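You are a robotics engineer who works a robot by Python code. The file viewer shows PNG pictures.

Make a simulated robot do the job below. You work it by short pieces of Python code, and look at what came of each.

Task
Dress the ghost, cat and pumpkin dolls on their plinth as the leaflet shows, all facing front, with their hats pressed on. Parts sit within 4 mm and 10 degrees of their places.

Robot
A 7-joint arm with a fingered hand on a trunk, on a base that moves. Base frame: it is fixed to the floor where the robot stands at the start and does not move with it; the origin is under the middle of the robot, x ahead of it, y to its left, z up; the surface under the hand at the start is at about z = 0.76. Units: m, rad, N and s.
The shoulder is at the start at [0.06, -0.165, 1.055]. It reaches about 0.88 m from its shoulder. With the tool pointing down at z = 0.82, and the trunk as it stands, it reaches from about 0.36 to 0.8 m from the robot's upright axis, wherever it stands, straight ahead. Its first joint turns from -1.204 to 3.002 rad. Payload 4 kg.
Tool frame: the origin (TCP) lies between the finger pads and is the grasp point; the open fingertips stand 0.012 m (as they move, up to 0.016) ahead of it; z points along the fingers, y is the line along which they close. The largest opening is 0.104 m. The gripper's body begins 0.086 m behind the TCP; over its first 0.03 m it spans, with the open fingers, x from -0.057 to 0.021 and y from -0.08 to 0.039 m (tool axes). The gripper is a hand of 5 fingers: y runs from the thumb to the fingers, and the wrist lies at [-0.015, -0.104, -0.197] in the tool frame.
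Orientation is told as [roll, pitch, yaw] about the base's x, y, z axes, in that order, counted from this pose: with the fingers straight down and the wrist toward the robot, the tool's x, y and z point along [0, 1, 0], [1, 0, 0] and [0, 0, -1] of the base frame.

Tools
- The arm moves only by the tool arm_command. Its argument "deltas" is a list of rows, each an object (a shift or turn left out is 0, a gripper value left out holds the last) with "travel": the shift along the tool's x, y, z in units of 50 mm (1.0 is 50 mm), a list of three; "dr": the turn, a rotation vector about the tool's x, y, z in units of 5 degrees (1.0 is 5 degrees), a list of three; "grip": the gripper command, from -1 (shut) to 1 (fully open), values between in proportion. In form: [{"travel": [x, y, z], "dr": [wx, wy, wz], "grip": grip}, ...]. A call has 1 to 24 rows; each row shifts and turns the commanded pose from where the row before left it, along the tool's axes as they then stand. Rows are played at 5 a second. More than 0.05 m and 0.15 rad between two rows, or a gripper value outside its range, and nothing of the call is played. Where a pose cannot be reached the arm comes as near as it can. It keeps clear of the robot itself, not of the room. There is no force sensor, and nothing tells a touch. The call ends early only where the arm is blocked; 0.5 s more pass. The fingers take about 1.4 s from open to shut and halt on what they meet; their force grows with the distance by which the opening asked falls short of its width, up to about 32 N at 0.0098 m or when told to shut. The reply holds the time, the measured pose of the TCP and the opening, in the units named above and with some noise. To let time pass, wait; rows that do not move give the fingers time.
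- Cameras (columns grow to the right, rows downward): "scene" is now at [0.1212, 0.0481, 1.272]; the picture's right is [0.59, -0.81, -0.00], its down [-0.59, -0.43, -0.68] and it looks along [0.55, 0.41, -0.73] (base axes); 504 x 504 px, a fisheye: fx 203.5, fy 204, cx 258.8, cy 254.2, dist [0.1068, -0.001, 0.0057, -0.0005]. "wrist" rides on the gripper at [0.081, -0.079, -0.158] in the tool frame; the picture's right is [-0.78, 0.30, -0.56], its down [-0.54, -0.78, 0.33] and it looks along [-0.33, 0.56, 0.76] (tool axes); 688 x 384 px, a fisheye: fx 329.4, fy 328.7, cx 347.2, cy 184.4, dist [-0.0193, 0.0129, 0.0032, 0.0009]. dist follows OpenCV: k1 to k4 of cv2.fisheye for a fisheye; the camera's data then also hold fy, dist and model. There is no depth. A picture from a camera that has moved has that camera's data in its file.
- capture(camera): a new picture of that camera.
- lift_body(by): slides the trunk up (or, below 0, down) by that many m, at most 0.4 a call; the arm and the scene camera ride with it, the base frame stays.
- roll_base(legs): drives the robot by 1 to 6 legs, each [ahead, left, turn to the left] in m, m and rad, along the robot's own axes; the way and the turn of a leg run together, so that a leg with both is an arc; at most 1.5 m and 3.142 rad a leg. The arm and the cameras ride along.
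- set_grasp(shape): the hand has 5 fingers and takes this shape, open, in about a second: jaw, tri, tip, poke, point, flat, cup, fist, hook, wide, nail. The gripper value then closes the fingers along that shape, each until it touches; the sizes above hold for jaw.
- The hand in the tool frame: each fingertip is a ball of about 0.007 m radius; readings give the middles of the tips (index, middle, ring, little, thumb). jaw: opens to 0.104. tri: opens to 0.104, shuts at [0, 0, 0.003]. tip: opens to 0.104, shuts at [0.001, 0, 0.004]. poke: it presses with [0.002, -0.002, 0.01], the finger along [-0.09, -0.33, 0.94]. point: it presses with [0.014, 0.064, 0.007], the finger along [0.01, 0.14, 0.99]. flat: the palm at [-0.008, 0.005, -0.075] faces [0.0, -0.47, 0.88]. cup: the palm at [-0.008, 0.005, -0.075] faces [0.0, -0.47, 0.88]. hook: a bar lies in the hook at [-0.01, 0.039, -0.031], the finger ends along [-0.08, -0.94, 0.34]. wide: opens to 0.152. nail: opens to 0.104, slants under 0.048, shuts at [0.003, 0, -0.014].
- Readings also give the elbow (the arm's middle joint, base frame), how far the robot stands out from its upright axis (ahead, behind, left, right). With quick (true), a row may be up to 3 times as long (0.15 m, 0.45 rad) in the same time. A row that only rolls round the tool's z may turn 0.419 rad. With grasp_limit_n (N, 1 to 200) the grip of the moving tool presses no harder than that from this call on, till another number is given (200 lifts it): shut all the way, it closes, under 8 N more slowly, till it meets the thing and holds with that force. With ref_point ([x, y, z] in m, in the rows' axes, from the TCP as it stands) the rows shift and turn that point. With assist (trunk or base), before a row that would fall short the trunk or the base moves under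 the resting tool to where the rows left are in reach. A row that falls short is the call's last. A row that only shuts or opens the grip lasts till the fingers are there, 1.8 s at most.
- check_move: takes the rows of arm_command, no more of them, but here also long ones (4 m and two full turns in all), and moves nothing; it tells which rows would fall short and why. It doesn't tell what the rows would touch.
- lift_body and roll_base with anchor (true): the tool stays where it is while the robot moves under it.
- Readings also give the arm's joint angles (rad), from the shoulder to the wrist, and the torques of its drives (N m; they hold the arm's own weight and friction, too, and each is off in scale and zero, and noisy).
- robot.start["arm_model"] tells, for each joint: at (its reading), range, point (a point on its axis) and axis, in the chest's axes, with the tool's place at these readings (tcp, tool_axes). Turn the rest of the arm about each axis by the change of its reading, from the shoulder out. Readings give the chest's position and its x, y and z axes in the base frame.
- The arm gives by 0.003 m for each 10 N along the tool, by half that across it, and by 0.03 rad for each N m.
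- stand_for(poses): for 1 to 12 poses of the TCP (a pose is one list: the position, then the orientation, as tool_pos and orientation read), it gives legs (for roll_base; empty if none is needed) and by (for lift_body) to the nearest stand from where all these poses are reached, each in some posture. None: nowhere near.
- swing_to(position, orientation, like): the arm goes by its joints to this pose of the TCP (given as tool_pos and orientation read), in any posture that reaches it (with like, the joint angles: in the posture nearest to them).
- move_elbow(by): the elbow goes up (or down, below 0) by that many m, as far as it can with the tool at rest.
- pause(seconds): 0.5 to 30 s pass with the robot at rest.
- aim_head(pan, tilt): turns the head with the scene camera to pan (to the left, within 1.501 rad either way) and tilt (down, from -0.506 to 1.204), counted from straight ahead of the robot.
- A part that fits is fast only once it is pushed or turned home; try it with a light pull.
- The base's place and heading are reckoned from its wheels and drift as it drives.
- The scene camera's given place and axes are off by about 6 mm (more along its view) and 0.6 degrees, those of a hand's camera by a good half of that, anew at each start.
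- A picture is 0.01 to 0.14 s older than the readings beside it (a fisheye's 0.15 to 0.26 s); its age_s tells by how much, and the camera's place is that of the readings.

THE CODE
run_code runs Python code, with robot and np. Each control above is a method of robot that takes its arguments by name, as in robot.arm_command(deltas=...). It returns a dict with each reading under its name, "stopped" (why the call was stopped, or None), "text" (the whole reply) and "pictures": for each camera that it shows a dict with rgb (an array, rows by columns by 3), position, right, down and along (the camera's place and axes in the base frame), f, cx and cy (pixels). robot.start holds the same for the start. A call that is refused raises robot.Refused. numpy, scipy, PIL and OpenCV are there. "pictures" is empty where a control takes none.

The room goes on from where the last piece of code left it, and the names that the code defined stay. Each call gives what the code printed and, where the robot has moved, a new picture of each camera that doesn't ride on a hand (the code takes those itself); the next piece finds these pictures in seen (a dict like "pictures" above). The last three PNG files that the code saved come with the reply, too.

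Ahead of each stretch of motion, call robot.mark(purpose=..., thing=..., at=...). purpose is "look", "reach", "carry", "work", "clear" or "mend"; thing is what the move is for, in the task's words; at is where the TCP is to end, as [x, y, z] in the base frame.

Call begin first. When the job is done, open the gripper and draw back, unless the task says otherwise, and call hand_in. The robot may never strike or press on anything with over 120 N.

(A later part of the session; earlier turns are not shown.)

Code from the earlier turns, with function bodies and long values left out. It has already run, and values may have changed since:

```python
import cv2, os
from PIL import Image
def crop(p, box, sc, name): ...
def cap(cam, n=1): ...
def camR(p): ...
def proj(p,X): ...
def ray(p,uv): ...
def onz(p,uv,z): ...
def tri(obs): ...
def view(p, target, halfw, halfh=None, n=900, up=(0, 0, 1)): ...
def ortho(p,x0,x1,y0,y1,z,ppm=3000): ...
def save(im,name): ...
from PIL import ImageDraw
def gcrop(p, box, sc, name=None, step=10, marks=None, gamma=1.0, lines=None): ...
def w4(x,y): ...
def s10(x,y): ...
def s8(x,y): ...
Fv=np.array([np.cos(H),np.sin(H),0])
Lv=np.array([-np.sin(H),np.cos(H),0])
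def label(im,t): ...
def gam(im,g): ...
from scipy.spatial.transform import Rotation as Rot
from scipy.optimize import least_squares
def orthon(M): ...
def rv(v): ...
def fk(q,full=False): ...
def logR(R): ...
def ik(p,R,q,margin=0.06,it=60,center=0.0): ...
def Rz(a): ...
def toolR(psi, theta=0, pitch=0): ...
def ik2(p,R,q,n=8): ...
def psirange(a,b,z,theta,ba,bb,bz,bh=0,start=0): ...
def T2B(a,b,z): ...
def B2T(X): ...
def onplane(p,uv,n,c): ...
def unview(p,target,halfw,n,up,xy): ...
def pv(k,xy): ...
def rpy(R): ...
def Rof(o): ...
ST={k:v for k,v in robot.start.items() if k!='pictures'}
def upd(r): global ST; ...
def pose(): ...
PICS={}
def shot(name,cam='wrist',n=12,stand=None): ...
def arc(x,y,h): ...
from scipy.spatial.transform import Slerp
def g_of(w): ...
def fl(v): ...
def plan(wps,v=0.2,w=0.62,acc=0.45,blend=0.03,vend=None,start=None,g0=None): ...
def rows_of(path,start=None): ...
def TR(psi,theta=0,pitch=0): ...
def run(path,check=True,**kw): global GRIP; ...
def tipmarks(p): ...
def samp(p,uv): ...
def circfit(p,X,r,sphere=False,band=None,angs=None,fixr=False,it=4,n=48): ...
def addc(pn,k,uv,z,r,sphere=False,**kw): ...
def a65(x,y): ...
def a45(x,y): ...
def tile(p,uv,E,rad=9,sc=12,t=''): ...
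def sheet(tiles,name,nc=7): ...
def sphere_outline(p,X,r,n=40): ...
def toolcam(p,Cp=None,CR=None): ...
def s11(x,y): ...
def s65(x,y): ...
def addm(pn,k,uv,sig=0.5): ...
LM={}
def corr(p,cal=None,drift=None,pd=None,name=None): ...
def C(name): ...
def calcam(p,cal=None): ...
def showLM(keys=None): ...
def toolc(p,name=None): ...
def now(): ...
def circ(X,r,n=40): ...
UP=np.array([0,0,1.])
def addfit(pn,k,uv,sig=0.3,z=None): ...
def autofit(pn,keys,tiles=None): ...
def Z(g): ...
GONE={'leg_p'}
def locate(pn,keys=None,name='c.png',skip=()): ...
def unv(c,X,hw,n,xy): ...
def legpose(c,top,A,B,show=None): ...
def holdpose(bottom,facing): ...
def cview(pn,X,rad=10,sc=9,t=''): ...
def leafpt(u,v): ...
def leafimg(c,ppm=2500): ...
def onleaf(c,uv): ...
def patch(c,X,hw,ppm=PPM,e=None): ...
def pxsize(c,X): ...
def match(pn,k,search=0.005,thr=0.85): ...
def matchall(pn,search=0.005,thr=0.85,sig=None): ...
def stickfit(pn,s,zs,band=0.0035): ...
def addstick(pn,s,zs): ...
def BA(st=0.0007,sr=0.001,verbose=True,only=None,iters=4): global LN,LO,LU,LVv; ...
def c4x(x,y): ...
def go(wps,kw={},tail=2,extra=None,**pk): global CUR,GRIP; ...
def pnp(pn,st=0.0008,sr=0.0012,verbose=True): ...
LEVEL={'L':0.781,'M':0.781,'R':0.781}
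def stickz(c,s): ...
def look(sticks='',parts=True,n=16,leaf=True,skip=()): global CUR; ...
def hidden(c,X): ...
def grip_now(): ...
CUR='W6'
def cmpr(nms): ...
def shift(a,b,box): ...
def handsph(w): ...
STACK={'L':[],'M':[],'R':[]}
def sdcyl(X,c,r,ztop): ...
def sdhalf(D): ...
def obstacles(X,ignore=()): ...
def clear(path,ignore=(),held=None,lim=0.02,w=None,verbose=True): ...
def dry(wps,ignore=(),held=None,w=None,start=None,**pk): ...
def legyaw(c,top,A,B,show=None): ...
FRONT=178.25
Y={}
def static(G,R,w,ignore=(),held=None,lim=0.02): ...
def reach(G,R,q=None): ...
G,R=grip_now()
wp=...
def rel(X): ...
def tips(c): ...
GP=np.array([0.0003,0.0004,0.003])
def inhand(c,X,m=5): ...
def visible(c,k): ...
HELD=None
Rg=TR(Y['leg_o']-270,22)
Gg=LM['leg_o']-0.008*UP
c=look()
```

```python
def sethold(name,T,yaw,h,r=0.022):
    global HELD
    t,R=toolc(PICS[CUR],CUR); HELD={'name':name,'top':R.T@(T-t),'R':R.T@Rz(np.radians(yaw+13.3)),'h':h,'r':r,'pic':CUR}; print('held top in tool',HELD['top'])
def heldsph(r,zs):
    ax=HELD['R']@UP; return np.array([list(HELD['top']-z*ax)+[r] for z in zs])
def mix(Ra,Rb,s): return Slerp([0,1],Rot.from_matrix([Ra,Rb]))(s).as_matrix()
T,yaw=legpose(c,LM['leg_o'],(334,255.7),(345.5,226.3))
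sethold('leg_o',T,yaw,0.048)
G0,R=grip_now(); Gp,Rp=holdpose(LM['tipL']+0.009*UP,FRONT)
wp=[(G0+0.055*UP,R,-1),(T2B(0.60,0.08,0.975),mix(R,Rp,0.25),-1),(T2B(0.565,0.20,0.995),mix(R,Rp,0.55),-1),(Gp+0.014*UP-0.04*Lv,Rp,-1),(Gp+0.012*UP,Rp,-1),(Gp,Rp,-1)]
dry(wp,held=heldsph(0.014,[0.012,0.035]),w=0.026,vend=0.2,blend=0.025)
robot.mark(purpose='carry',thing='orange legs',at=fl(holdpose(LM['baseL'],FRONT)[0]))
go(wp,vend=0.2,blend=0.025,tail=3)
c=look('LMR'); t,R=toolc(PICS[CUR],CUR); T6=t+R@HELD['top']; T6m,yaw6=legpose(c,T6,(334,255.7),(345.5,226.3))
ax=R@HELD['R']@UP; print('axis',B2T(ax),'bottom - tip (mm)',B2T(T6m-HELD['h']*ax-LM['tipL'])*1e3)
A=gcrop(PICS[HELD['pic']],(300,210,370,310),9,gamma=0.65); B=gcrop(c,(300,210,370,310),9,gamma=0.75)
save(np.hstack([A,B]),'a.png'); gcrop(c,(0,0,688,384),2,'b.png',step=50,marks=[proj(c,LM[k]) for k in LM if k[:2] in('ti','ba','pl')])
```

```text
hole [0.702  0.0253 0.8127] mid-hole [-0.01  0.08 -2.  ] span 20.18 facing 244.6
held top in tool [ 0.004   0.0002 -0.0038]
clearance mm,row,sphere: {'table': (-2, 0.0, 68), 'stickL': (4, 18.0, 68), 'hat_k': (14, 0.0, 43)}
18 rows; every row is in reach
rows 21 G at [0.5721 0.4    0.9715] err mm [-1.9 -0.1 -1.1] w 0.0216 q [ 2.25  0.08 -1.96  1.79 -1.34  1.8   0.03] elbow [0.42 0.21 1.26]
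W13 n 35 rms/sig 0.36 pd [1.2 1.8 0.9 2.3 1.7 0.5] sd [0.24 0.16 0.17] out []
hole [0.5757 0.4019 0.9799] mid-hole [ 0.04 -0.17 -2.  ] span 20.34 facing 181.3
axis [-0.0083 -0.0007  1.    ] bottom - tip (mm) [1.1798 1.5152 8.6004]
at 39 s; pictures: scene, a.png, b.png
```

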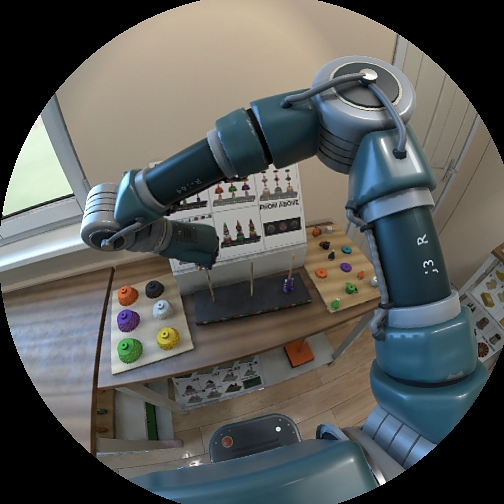

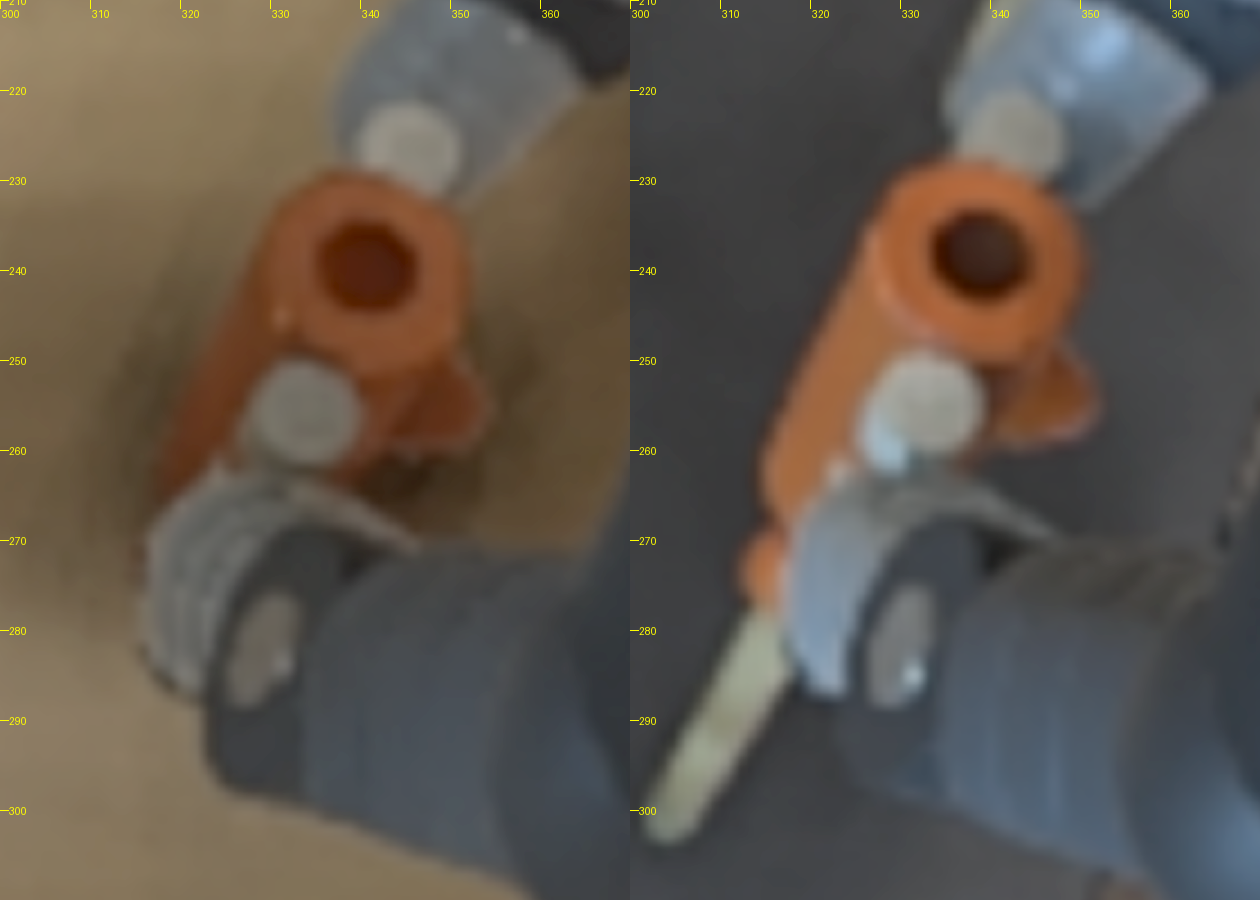

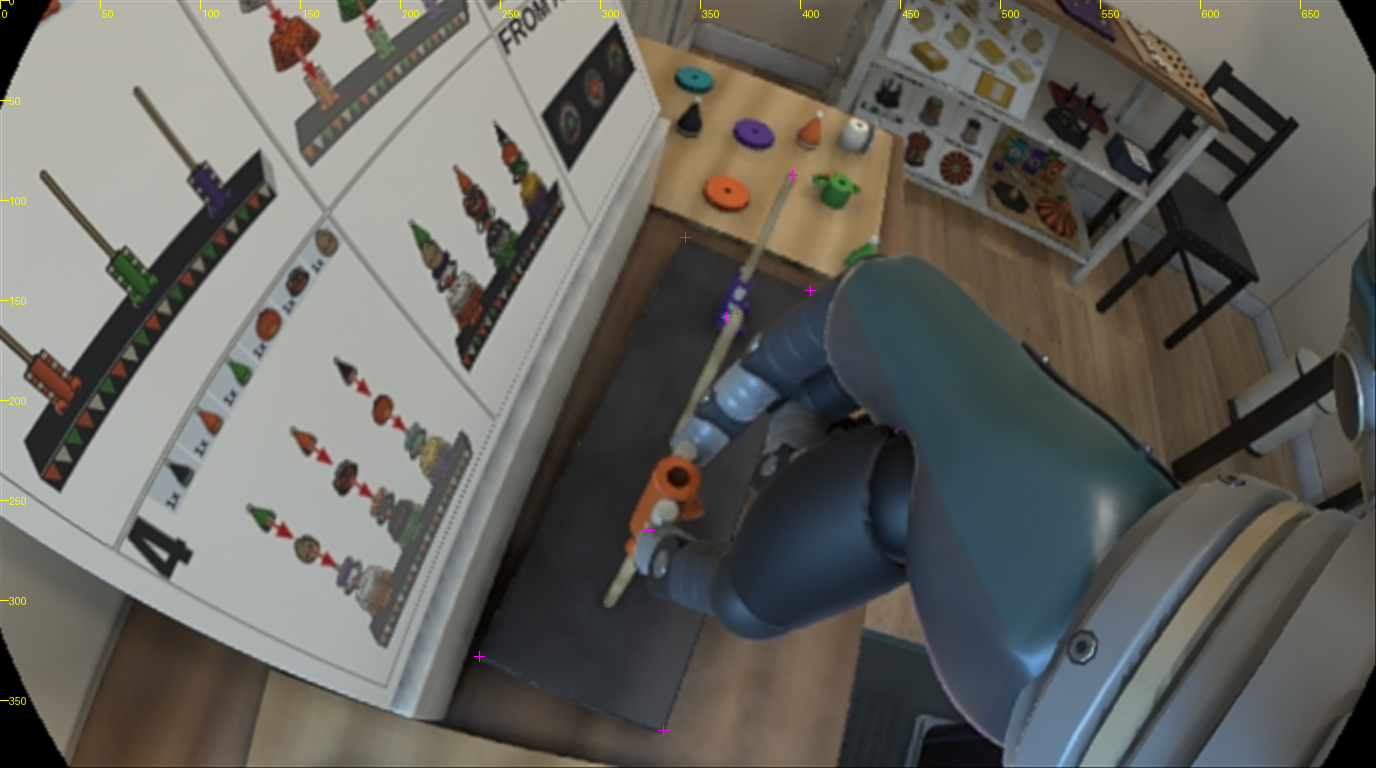

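```python
def edgefind(c,X,e,band=0.002,n=41):
    t=np.linspace(-band,band,n); I=samp(c,proj(c,X+t[:,None]*e)); g=np.linalg.norm(np.gradient(I,axis=0),axis=1); j=int(np.clip(g.argmax(),1,n-2))
    return t[j]+np.clip(0.5*(g[j-1]-g[j+1])/(g[j-1]-2*g[j]+g[j+1]-1e-9),-1,1)*(t[1]-t[0])
def sil(c,T,r,zs,side=1):
    a=T-c['position']; e=np.cross(UP,a); e/=np.linalg.norm(e); e*=side
    return e,np.round([1e3*edgefind(c,T-z*UP+r*e,e) for z in zs],2)
pn=CUR
c=C(pn); gcrop(c,(330,20,450,180),7,'b.png',gamma=0.7,marks=[proj(c,LM[k]) for k in LM])
for k in ['col_o','col_p','tor_g','head_w','hat_o','hat_k']: addfit(pn,k,proj(c,LM[k]),0.5)
addstick(pn,'L',[0.80,0.81,0.82,0.83,0.84,0.85]); addstick(pn,'M',[0.83,0.85,0.87,0.89])
addm(pn,'baseL',(304.3,301.3),0.6)
BA(only=[pn]); showLM(['tipL','tipM','tipR']); c=C(pn)
c12=C(HELD['pic']); T0,yaw0=legpose(c12,LM['leg_o'],(334,255.7),(345.5,226.3))
t,R=toolc(PICS[HELD['pic']],HELD['pic']); HELD['top']=R.T@(T0-t)
t,R=toolc(PICS[pn],pn); T,yaw=legpose(c,t+R@HELD['top'],(333,255),(342.3,225.3))
zs=np.arange(0.006,0.046,0.005)
print(sil(c12,T0,0.0065,zs)); e,o=sil(c,T,0.0065,zs); print(B2T(e),o); print('top-tip',B2T(T-LM['tipL'])*1e3)
a=T-c['position']
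gcrop(c,(295,210,370,310),10,'a.png',gamma=0.75,lines=[(proj(c,circ(T-z*UP,0.0065)),(0,255,255)) for z in (0,0.048)]+[(proj(c,circ(LM['baseL'],0.003)),(255,255,0))])
gcrop(c12,(295,210,370,310),10,'c.png',gamma=0.6,lines=[(proj(c12,circ(T0-z*UP,0.0065)),(0,255,255)) for z in (0,0.048)])
```

```text
cost 165.0 dof 1002 wrist [-0.3 -0.  -2.4  1.8  5.5 -2.3] +- [0.3 0.4 1.  0.7 0.9 1.3]
scene [-3.5  0.2 -1.5 -3.2  9.5 -8. ] drift {0: array([-0.5,  0. , -2.9])}
W13 49 rms/sig 0.41 [0.4 1.  0.3 1.  1.  0.3] []
tipL [0.574  0.4003 0.9241] [0.5 0.6 1.1]
tipM [0.5707 0.2901 0.9242] [0.5 0.5 1.1]
tipR [0.5674 0.1799 0.9242] [0.5 0.4 1.1]
hole [0.7011 0.0257 0.8138] mid-hole [-0.01  0.07 -2.  ] span 20.14 facing 244.6
hole [0.5748 0.4016 0.9805] mid-hole [ 0.09 -0.12 -2.  ] span 20.22 facing 181.7
(array([ 0.3577,  0.9339, -0.    ]), array([0.55, 0.29, 0.4 , 0.14, 0.24, 0.04, 0.24, 2.  ]))
[ 0.9897 -0.1435 -0.    ] [0.67 0.61 0.66 0.88 0.84 0.82 0.97 0.8 ]
top-tip [ 0.795   1.3532 56.3558]
at 39 s; pictures: b.png, a.png, c.png
```

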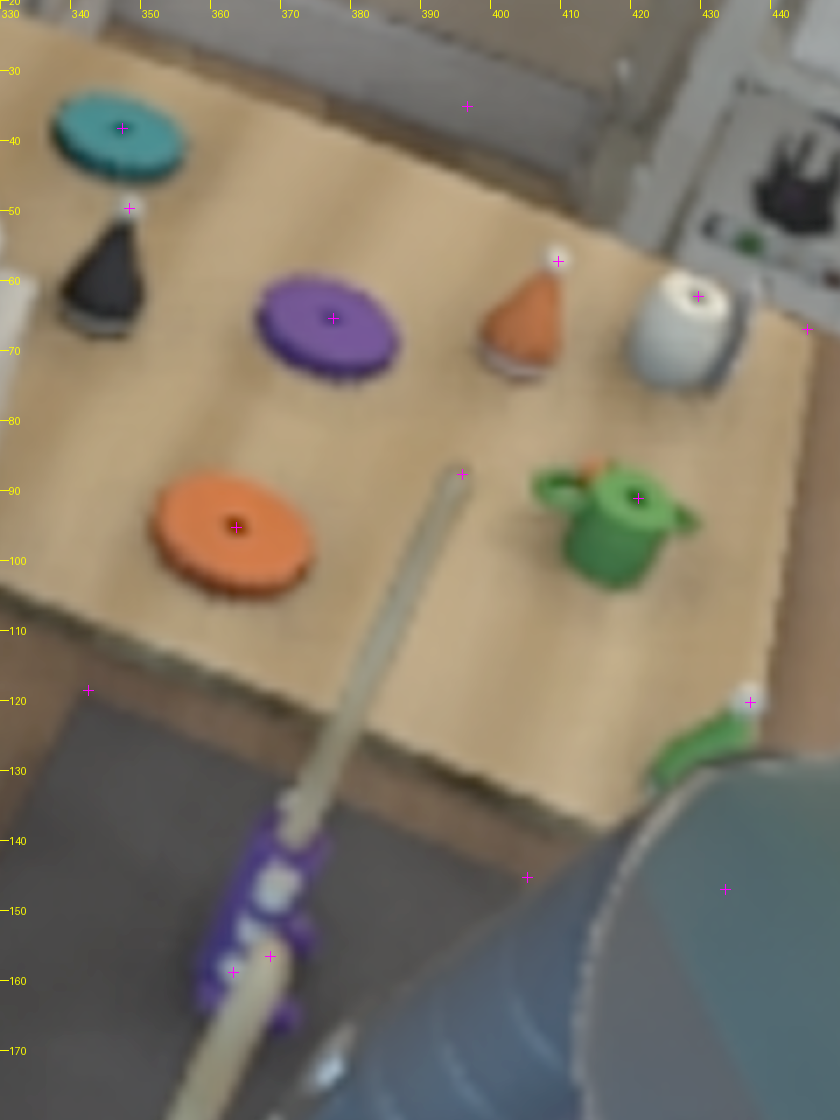

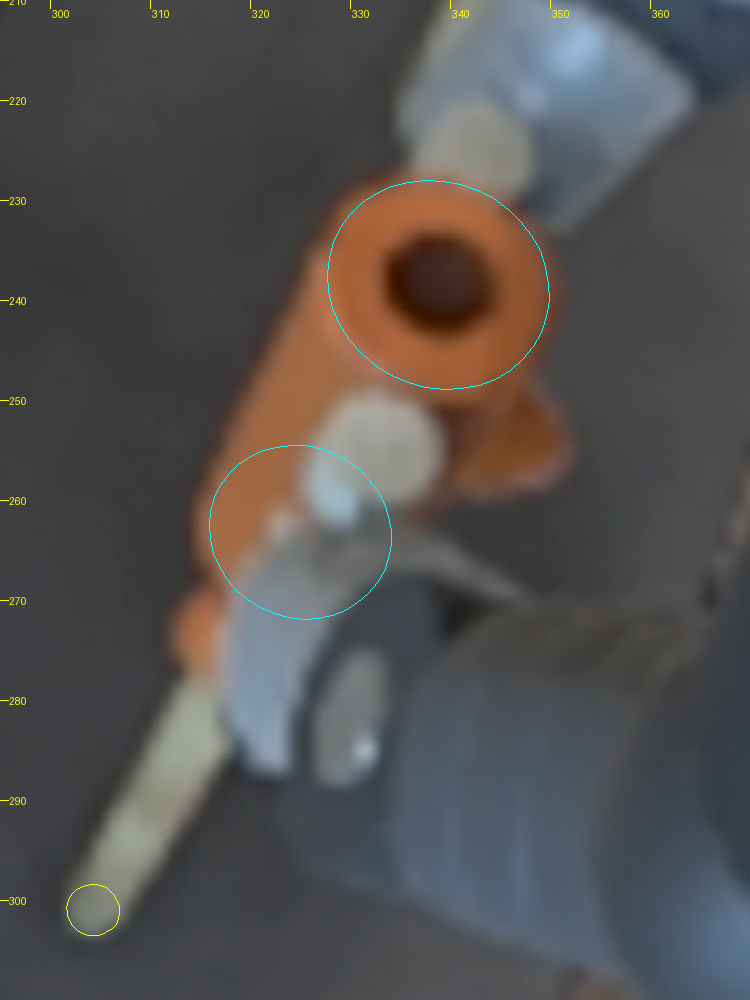

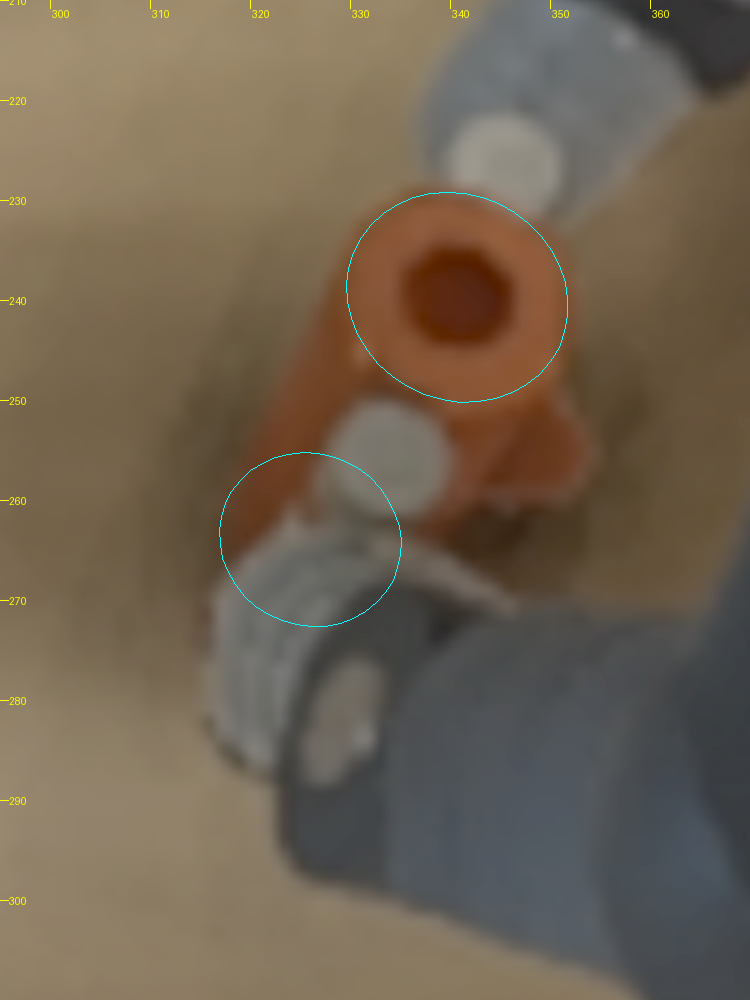

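```python
def thread(err,gap,dyaw=0,depth=0.015,v=0.03,tilt=None):
    """err: bottom minus stick (table a,b in m); gap: bottom over the tip"""
    G,R=grip_now(); R2=Rz(np.radians(dyaw))@R; t=G-R@GP; top=t+R@HELD['top']; ax=R@HELD['R']@UP; bot=top-HELD['h']*ax
    if tilt is not None: R2=rv(tilt)@R2
    G2=bot+R2@R.T@(G-bot)-err[0]*Fv-err[1]*Lv
    return go([(G2-max(0,gap-0.0045)*UP,R2,-1),(G2-(gap+depth)*UP,R2,-1)],v=v,blend=0.002,w=0.25)
thread((0.0011,0.0014),0.0084,dyaw=-3)
prev=c; c=look('LM'); t,R=toolc(PICS[CUR],CUR); T,yaw=legpose(c,t+R@HELD['top'],(333,255),(342.3,225.3)); print('top-tip',B2T(T-LM['tipL'])*1e3); print(sil(c,T,0.007,zs)[1])
A=gcrop(prev,(300,210,370,310),9,gamma=0.75); B=gcrop(c,(300,210,370,310),9,gamma=0.75); save(np.hstack([A,B]),'a.png')
```

```text
rows 7 G at [0.571  0.3993 0.9491] err mm [-0.5 -0.4  0.8] w 0.02 q [ 2.21  0.06 -1.98  1.79 -1.33  1.79  0.1 ] elbow [0.43 0.22 1.25]
W14 n 37 rms/sig 0.24 pd [ 0.2  0.2  0.4 -1.2  0.4  0.9] sd [0.22 0.14 0.16] out []
hole [0.5738 0.4022 0.9584] mid-hole [ 0.18 -2.3  -2.  ] span 21.16 facing 183.2
top-tip [-0.1494  1.9228 34.2933]
[-1.33  0.9  -1.1  -1.72 -0.74 -2.    0.42  2.  ]
at 40 s; pictures: scene, a.png
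```

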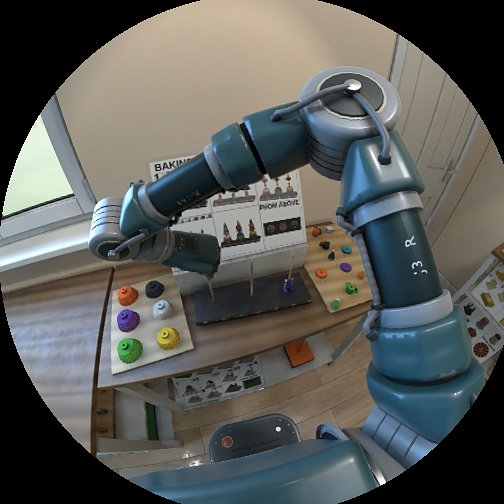

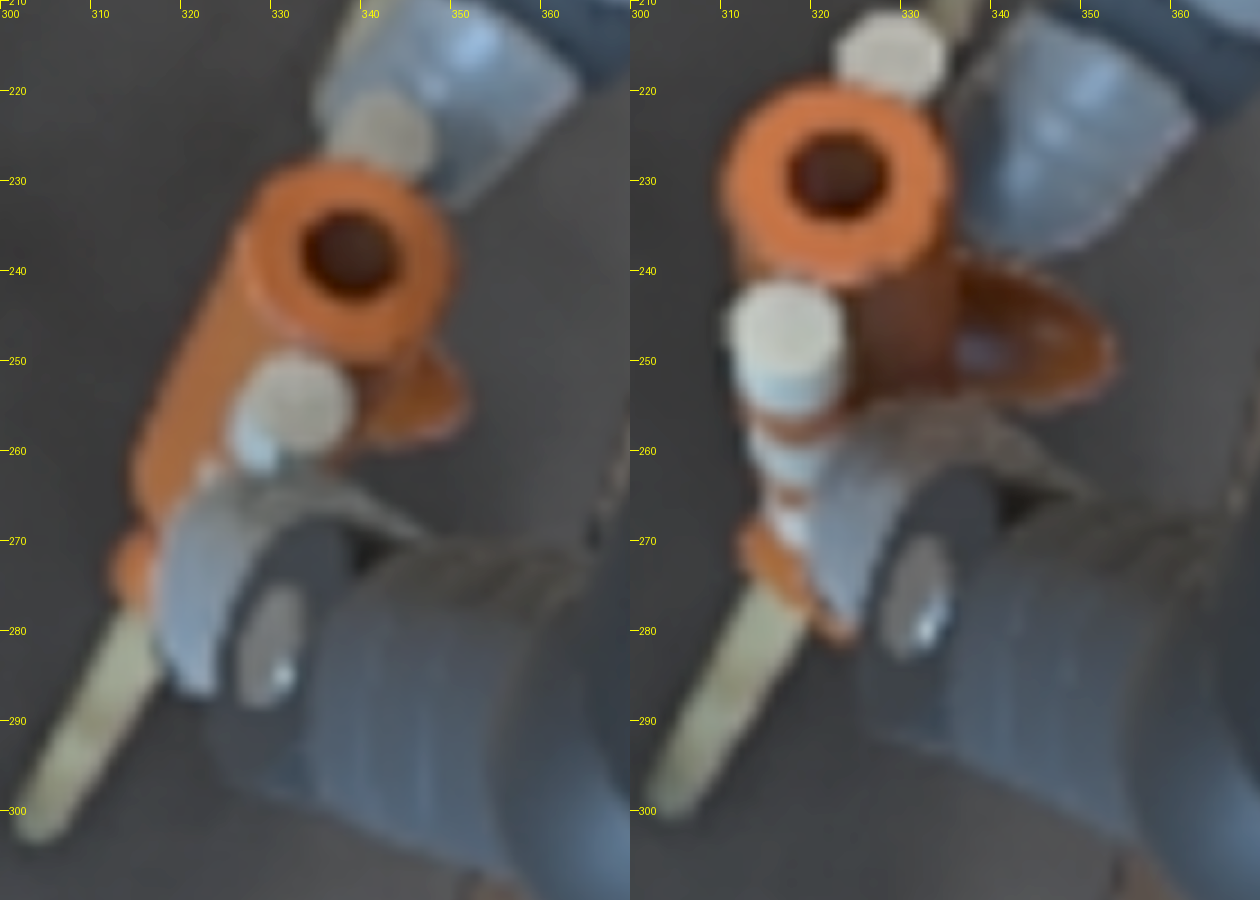

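```python
def ell_outline(c,X,R,ax,n=48):
    # outline of an ellipsoid (centre X, axes R*ax)
    M=R*np.array(ax); o=np.linalg.solve(M,c['position']-X); d=np.linalg.norm(o); a=o/d; e1=np.cross(a,[0.3,0.5,0.8]); e1/=np.linalg.norm(e1); e2=np.cross(a,e1); th=np.linspace(0,2*np.pi,n)
    P=a/d+np.sqrt(1-1/d**2)*(np.cos(th)[:,None]*e1+np.sin(th)[:,None]*e2); return proj(c,X+P@M.T)
def ring(T,R,x,y,z,r,n=40):
    th=np.linspace(0,2*np.pi,n); return T+np.c_[x+r*np.cos(th),y+r*np.sin(th),np.full(n,z)]@R.T
SH=dict(x=0.0055,y=0.0098,z=-0.044,ax=(0.0105,0.005,0.004))
def legdraw(c,T,R):
    L=[(proj(c,ring(T,R,0,0,0,0.0033)),(0,255,255)),(proj(c,ring(T,R,0,0,0,0.007)),(0,255,255)),(proj(c,ring(T,R,0,0,-0.048,0.007)),(0,160,255))]
    for s in (1,-1):
        L.append((proj(c,ring(T,R,0,s*0.0101,-0.002,0.0035)),(255,255,0)))
        L.append((ell_outline(c,T+R@[SH['x'],s*SH['y'],SH['z']],R,SH['ax']),(255,0,255)))
    return L
c11=C('W11'); A=gcrop(c11,(265,140,325,215),12,gamma=0.7,lines=legdraw(c11,LM['leg_g'],Rz(np.radians(Y['leg_g']+13.3))))
c3=C('W3'); B=gcrop(c3,(125,135,175,197.5),14.4,gamma=0.7,lines=legdraw(c3,LM['leg_o'],Rz(np.radians(246.5+13.3))))
save(np.hstack([A[:890],B[:890]]),'a.png')
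W14=shot('W14',n=40); c=C('W14')
gcrop(c,(290,195,375,310),11,'b.png',gamma=0.7,marks=[proj(c,LM['tipL']),proj(c,LM['baseL'])]); print(ST['fingertips'],ST['clock'])
S=shot('S8','scene'); gcrop(S,(185,235,255,315),13,'c.png',gamma=0.7,marks=[proj(C('S8'),LM['tipL'])])
```

```text
[[0.0011, 0.0132, 0.0025], [-0.0074, -0.0028, -0.054], [-0.0245, -0.0055, -0.0616], [-0.0359, -0.007, -0.0661], [0.0007, -0.0151, 0.0028]] 40.3
at 40 s; pictures: a.png, b.png, c.png
```

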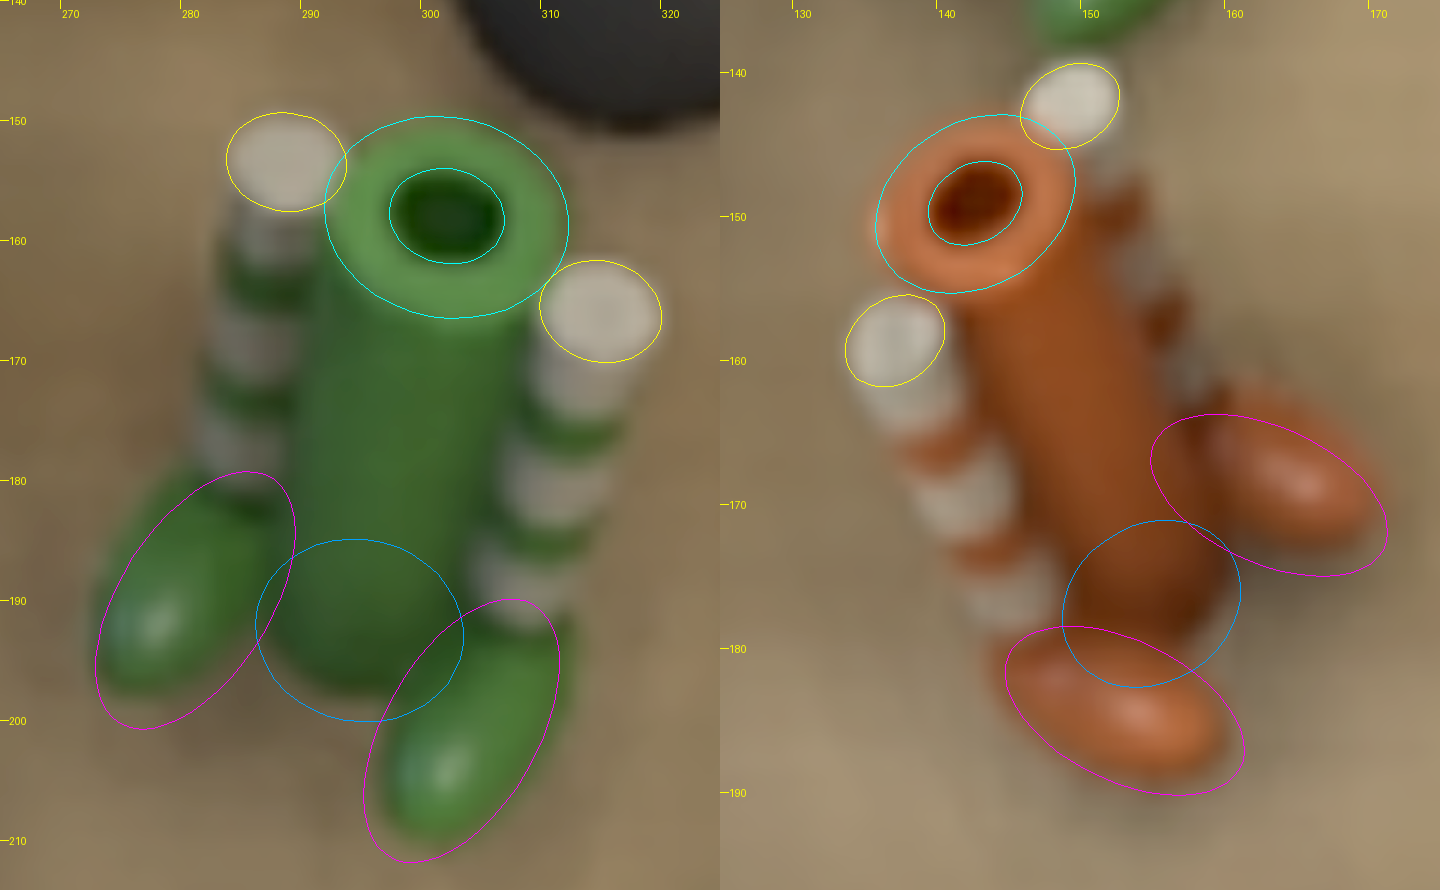

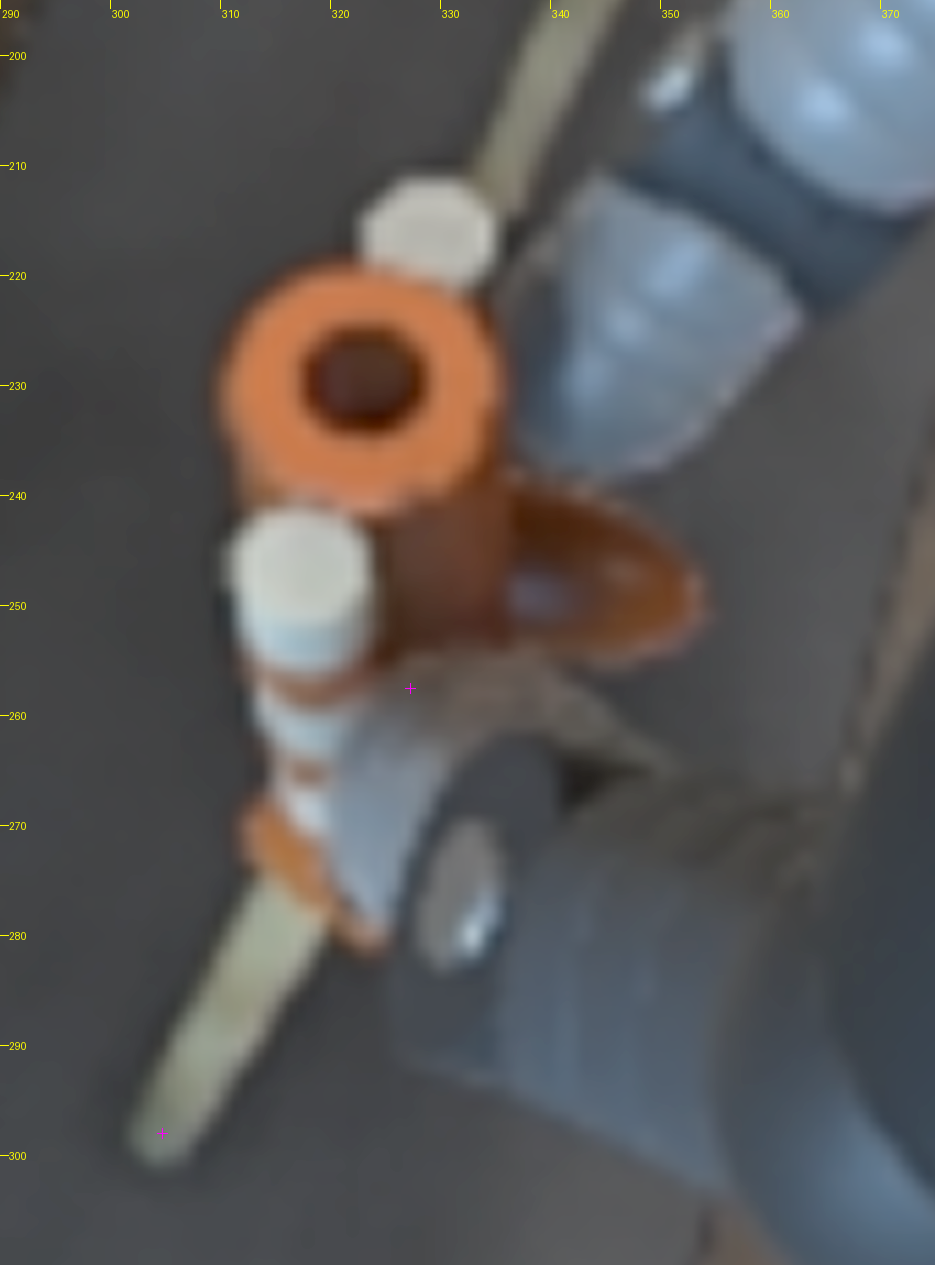

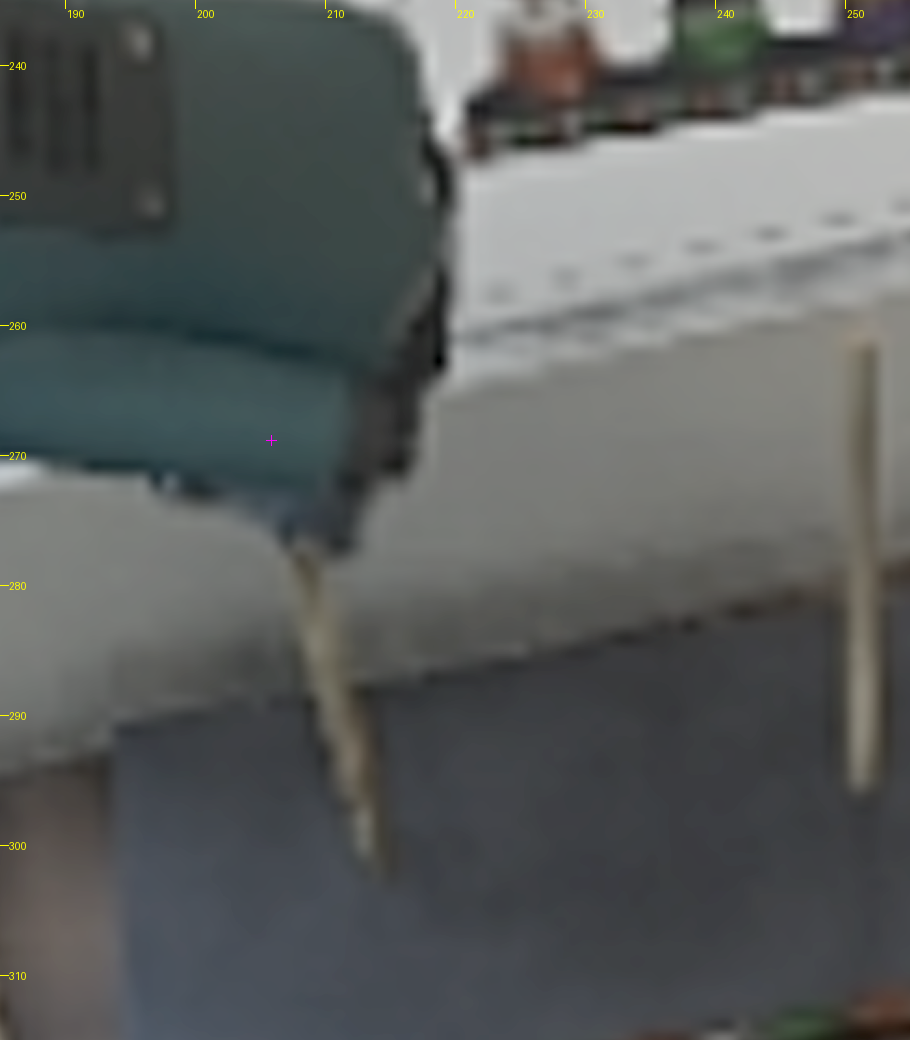

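```python
# primitives in part axes: ('cyl',x,y,z0,z1,r0,r1) ; ('ell',x,y,z,ax) ; ('ring',x,y,z,r)
def LEGM(sx=0.0047,sy=0.0101,sz=-0.041,ax=(0.010,0.005,0.004),h=0.045):
    M=[('cyl',0,0,-h,0,0.007,0.007),('ring',0,0,0,0.0033)]
    for s in (1,-1): M+=[('cyl',0,s*0.0101,-0.039,-0.002,0.0035,0.0035),('ell',sx,s*sy,sz,ax)]
    return M
def inside(M,P,eps=0.00025):
    o=np.zeros(P.shape[:-1],bool)
    for m in M:
        if m[0]=='cyl':
            r=m[5]+(m[6]-m[5])*(P[...,2]-m[3])/(m[4]-m[3]); o|=(P[...,2]>m[3]+eps)&(P[...,2]<m[4]-eps)&(np.hypot(P[...,0]-m[1],P[...,1]-m[2])<r-eps)
        elif m[0]=='ell': o|=(((P-m[1:4])/(np.array(m[4])-eps))**2).sum(-1)<1
    return o
def contour(M,o,step=0.001):
    P=[];T=[]
    def rg(x,y,z,r):
        th=np.linspace(0,2*np.pi,max(16,int(2*np.pi*r/step)),endpoint=False); P.append(np.c_[x+r*np.cos(th),y+r*np.sin(th),np.full(len(th),z)]); T.append(np.c_[-np.sin(th),np.cos(th),0*th])
    for m in M:
        if m[0]=='ring': rg(*m[1:5])
        elif m[0]=='cyl':
            _,x,y,z0,z1,r0,r1=m[:7]; fl_=m[7] if len(m)>7 else 'bt'
            if 'b' in fl_: rg(x,y,z0,r0)
            if 't' in fl_: rg(x,y,z1,r1)
            d=np.hypot(o[0]-x,o[1]-y); ro=r0+(r1-r0)*(o[2]-z0)/(z1-z0)
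            if abs(ro/d)<1:
                for s in (1,-1):
                    a=np.arctan2(o[1]-y,o[0]-x)+s*np.arccos(ro/d); A=np.array([x+r0*np.cos(a),y+r0*np.sin(a),z0]); B=np.array([x+r1*np.cos(a),y+r1*np.sin(a),z1]); t=np.linspace(0.1,0.9,max(2,int((z1-z0)/step/2)))
                    P.append(A+t[:,None]*(B-A)); T.append(np.tile((B-A)/np.linalg.norm(B-A),(len(t),1)))
        elif m[0]=='ell':
            X=np.array(m[1:4]); ax=np.array(m[4]); oo=(o-X)/ax; d=np.linalg.norm(oo); a=oo/d; e1=np.cross(a,[0.3,0.5,0.1]); e1/=np.linalg.norm(e1); e2=np.cross(a,e1); th=np.linspace(0,2*np.pi,max(20,int(6.3*ax.mean()/step)),endpoint=False)
            P.append(X+(a/d+np.sqrt(1-1/d**2)*(np.cos(th)[:,None]*e1+np.sin(th)[:,None]*e2))*ax); t=(-np.sin(th)[:,None]*e1+np.cos(th)[:,None]*e2)*ax; T.append(t/np.linalg.norm(t,axis=1)[:,None])
    P=np.vstack(P); T=np.vstack(T); d=o-P; d/=np.linalg.norm(d,axis=1)[:,None]
    vis=~inside(M,P[:,None]+np.arange(0,0.06,0.0005)[None,:,None]*d[:,None]).any(1)
    return P[vis],T[vis]
def modelfit(c,M,T0,R0,masks=(),sig=(0.003,0.003,0.003,0.1,0.1,0.2),bands=(3,2.5,2,1.5,1.5),show=None,box=None,sc=10,gmin=1.5):
    T=np.array(T0,float); R=R0.copy(); sig=np.array(sig)
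    for band in bands:
        P,Tn=contour(M,R.T@(c['position']-T)); X=T+P@R.T; uv=proj(c,X); tg=proj(c,X+1e-4*Tn@R.T)-uv; tg/=np.linalg.norm(tg,axis=1)[:,None]+1e-12; nv=np.c_[-tg[:,1],tg[:,0]]
        ok=np.array([all(cv2.pointPolygonTest(np.array(m,np.float32),(float(u),float(v)),True)<-1.5 for m in masks) for u,v in uv]); P,uv,nv,tg=P[ok],uv[ok],nv[ok],tg[ok]
        t=np.linspace(-band,band,25); I=np.mean([samp(c,uv[:,None]+t[None,:,None]*nv[:,None]+s*tg[:,None]) for s in (-0.5,0.5)],0); g=np.linalg.norm(np.gradient(I,t,axis=1),axis=2)
        gw=g*np.exp(-0.5*(t/band/1.3)**2); j=gw.argmax(1); ar=np.arange(len(P)); good=(j>1)&(j<23)&(g[ar,j]>gmin); j=np.clip(j,1,23)
        d=t[j]+np.clip(0.5*(gw[ar,j-1]-gw[ar,j+1])/(gw[ar,j-1]-2*gw[ar,j]+gw[ar,j+1]-1e-9),-1,1)*(t[1]-t[0]); E=uv+d[:,None]*nv; w=good*np.minimum(1,g[ar,j]/8)**0.5
        def f(x):
            e=((proj(c,T0+x[:3]+P@(rv(x[3:])@R0).T)-E)*nv).sum(1)/0.5; return np.r_[w*e/(1+e**2)**0.3,x/sig]
        sol=least_squares(f,np.r_[T-T0,logR(R@R0.T)],x_scale=[1e-3]*3+[0.02]*3); T=T0+sol.x[:3]; R=rv(sol.x[3:])@R0
    e=((proj(c,T+P@R.T)-E)*nv).sum(1); modelfit.rms=float(np.sqrt((w*np.minimum(e**2,2)).sum()/w.sum())); modelfit.cov=np.linalg.inv(sol.jac.T@sol.jac)
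    if show is not None:
        u=proj(c,T+P@R.T); box=box or (u[:,0].min()-10,u[:,1].min()-10,u[:,0].max()+10,u[:,1].max()+10); im=Image.fromarray(gcrop(c,box,sc,gamma=0.7)); dr=ImageDraw.Draw(im)
        for (x,y),ww in zip((u-np.array(box[:2],int))*sc,w): dr.ellipse([x-1.5,y-1.5,x+1.5,y+1.5],fill=(0,255,255) if ww>0 else (255,0,0))
        modelfit.im=np.array(im)
        if show: im.save(show)
    return T,R
def desc(T,R,h,ref=None):
    ax=R@UP; f=B2T(R[:,0]); s='top %s tilt(a,b) %s facing %.1f rms %.2f'%(B2T(T),np.round(np.degrees(B2T(ax)[:2]),1),np.degrees(np.arctan2(f[1],f[0]))%360,modelfit.rms)
    if ref is not None: s+=' | top-ref %s bottom-ref %s'%(np.round(B2T(T-ref)*1e3,1),np.round(B2T(T-h*ax-ref)*1e3,1))
    print(s)
T,R=modelfit(c11,LEGM(),LM['leg_g'],Rz(np.radians(Y['leg_g']+13.3)),show='b.png',sc=12); desc(T,R,0.045,LM['leg_g'])
t,Rt=toolc(PICS['W14'],'W14')
T0=c['position']+ray(c,(323.1,229.5))*(np.linalg.norm(t+Rt@HELD['top']-c['position'])-0.009)
B0=c['position']+ray(c,(328,259))*(np.linalg.norm(T0-c['position'])+0.040); ax=(T0-B0)/np.linalg.norm(T0-B0)
R0=rv(np.cross(UP,ax))@Rz(np.radians(183+13.3))
TH=[(320,274),(321,264),(326,256),(338,253),(352,264),(375,268),(375,310),(324,290)]; IXF=[(335,238),(335,220),(345,210),(365,222),(350,238)]
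T,R=modelfit(c,LEGM(),T0,R0,[TH],sig=(0.005,0.005,0.008,0.2,0.2,0.2),show='a.png',sc=12); desc(T,R,0.045,LM['tipL']); print(np.sqrt(np.diag(modelfit.cov)))
ft=np.array(ST['fingertips'])@Rt.T+t; print('tips in part axes',(ft[[0,4]]-T)@R*1e3); print('stick tip in part axes',(LM['tipL']-T)@R*1e3)
print(robot.check_move(deltas=[Z(-1)])['text'])
```

```text
top [0.765  0.0442 0.8134] tilt(a,b) [ 0.9 -0.1] facing 151.9 rms 0.49 | top-ref [ 0.  -0.1 -0.4] bottom-ref [ -0.7  -0.  -45.4]
top [0.5837 0.3997 0.9625] tilt(a,b) [13.2 -0.3] facing 177.2 rms 0.45 | top-ref [ 9.8 -0.6 38.4] bottom-ref [-0.6 -0.3 -5.4]
[0.0001 0.0003 0.0008 0.0039 0.0036 0.0054]
tips in part axes [[  8.8135  13.8574 -14.6896]
 [  8.9801 -14.4457 -14.9046]]
stick tip in part axes [  0.7111  -0.2903 -39.6226]
every row is in reach
fingertips at the last pose, as now bent (base frame): [[0.467, 0.51, 0.948], [0.435, 0.519, 0.998], [0.416, 0.519, 0.998], [0.404, 0.518, 0.998], [0.461, 0.536, 0.949]]
at 40 s; pictures: scene, b.png, a.png
```

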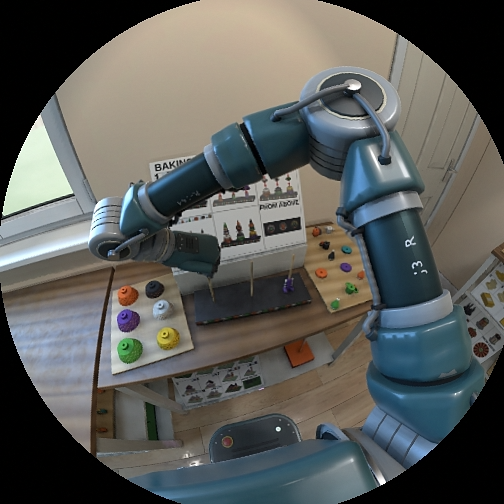

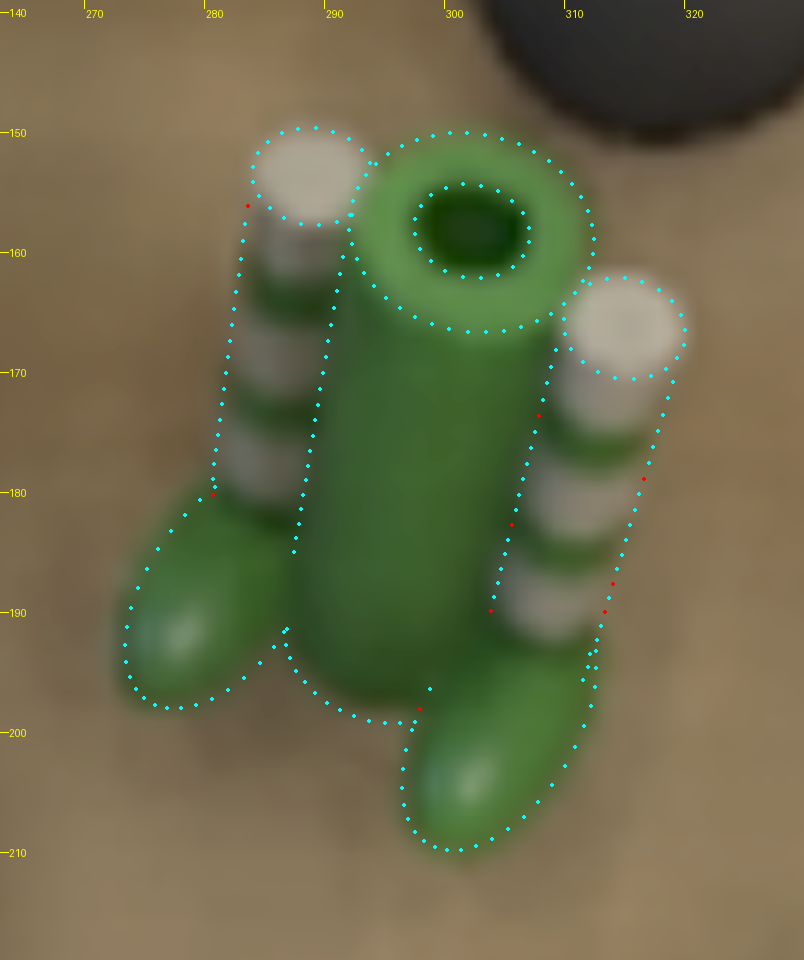

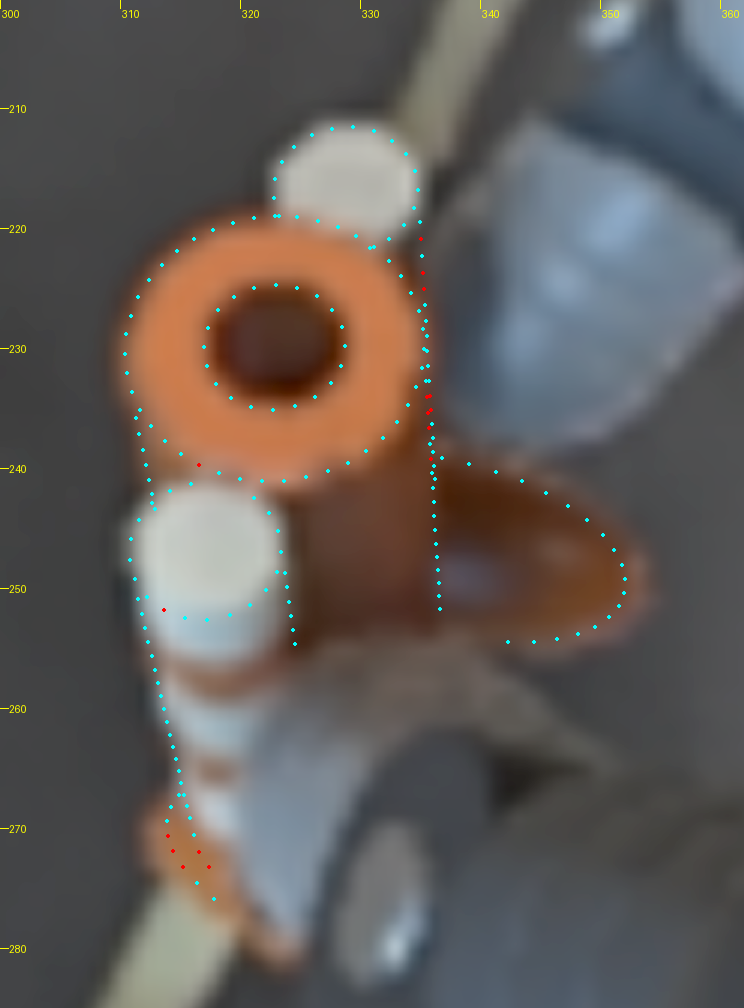

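```python
robot.mark(purpose='mend',thing='orange legs',at=fl(ST['tool_pos']))
r=upd(robot.arm_command(deltas=[Z(g_of(0.036)),Z(g_of(0.036))])); GRIP=g_of(0.036); print(r['clock'],r['width'],r['fingertips'])
HELDo=HELD; c=look('LM')
gcrop(c,(270,190,390,330),8,'a.png',gamma=0.7,marks=[proj(c,LM['tipL']),proj(c,LM['baseL'])])
```

```text
41.5 0.0354 [[-0.0002, 0.0247, 0.0041], [-0.0096, -0.0038, -0.0476], [-0.0253, -0.0072, -0.0552], [-0.0365, -0.0075, -0.0619], [-0.0004, -0.0254, 0.0027]]
W15 n 34 rms/sig 0.20 pd [ 0.3  0.   0.1 -1.3 -0.   1. ] sd [0.22 0.14 0.17] out []
at 42 s; pictures: scene, a.png
```

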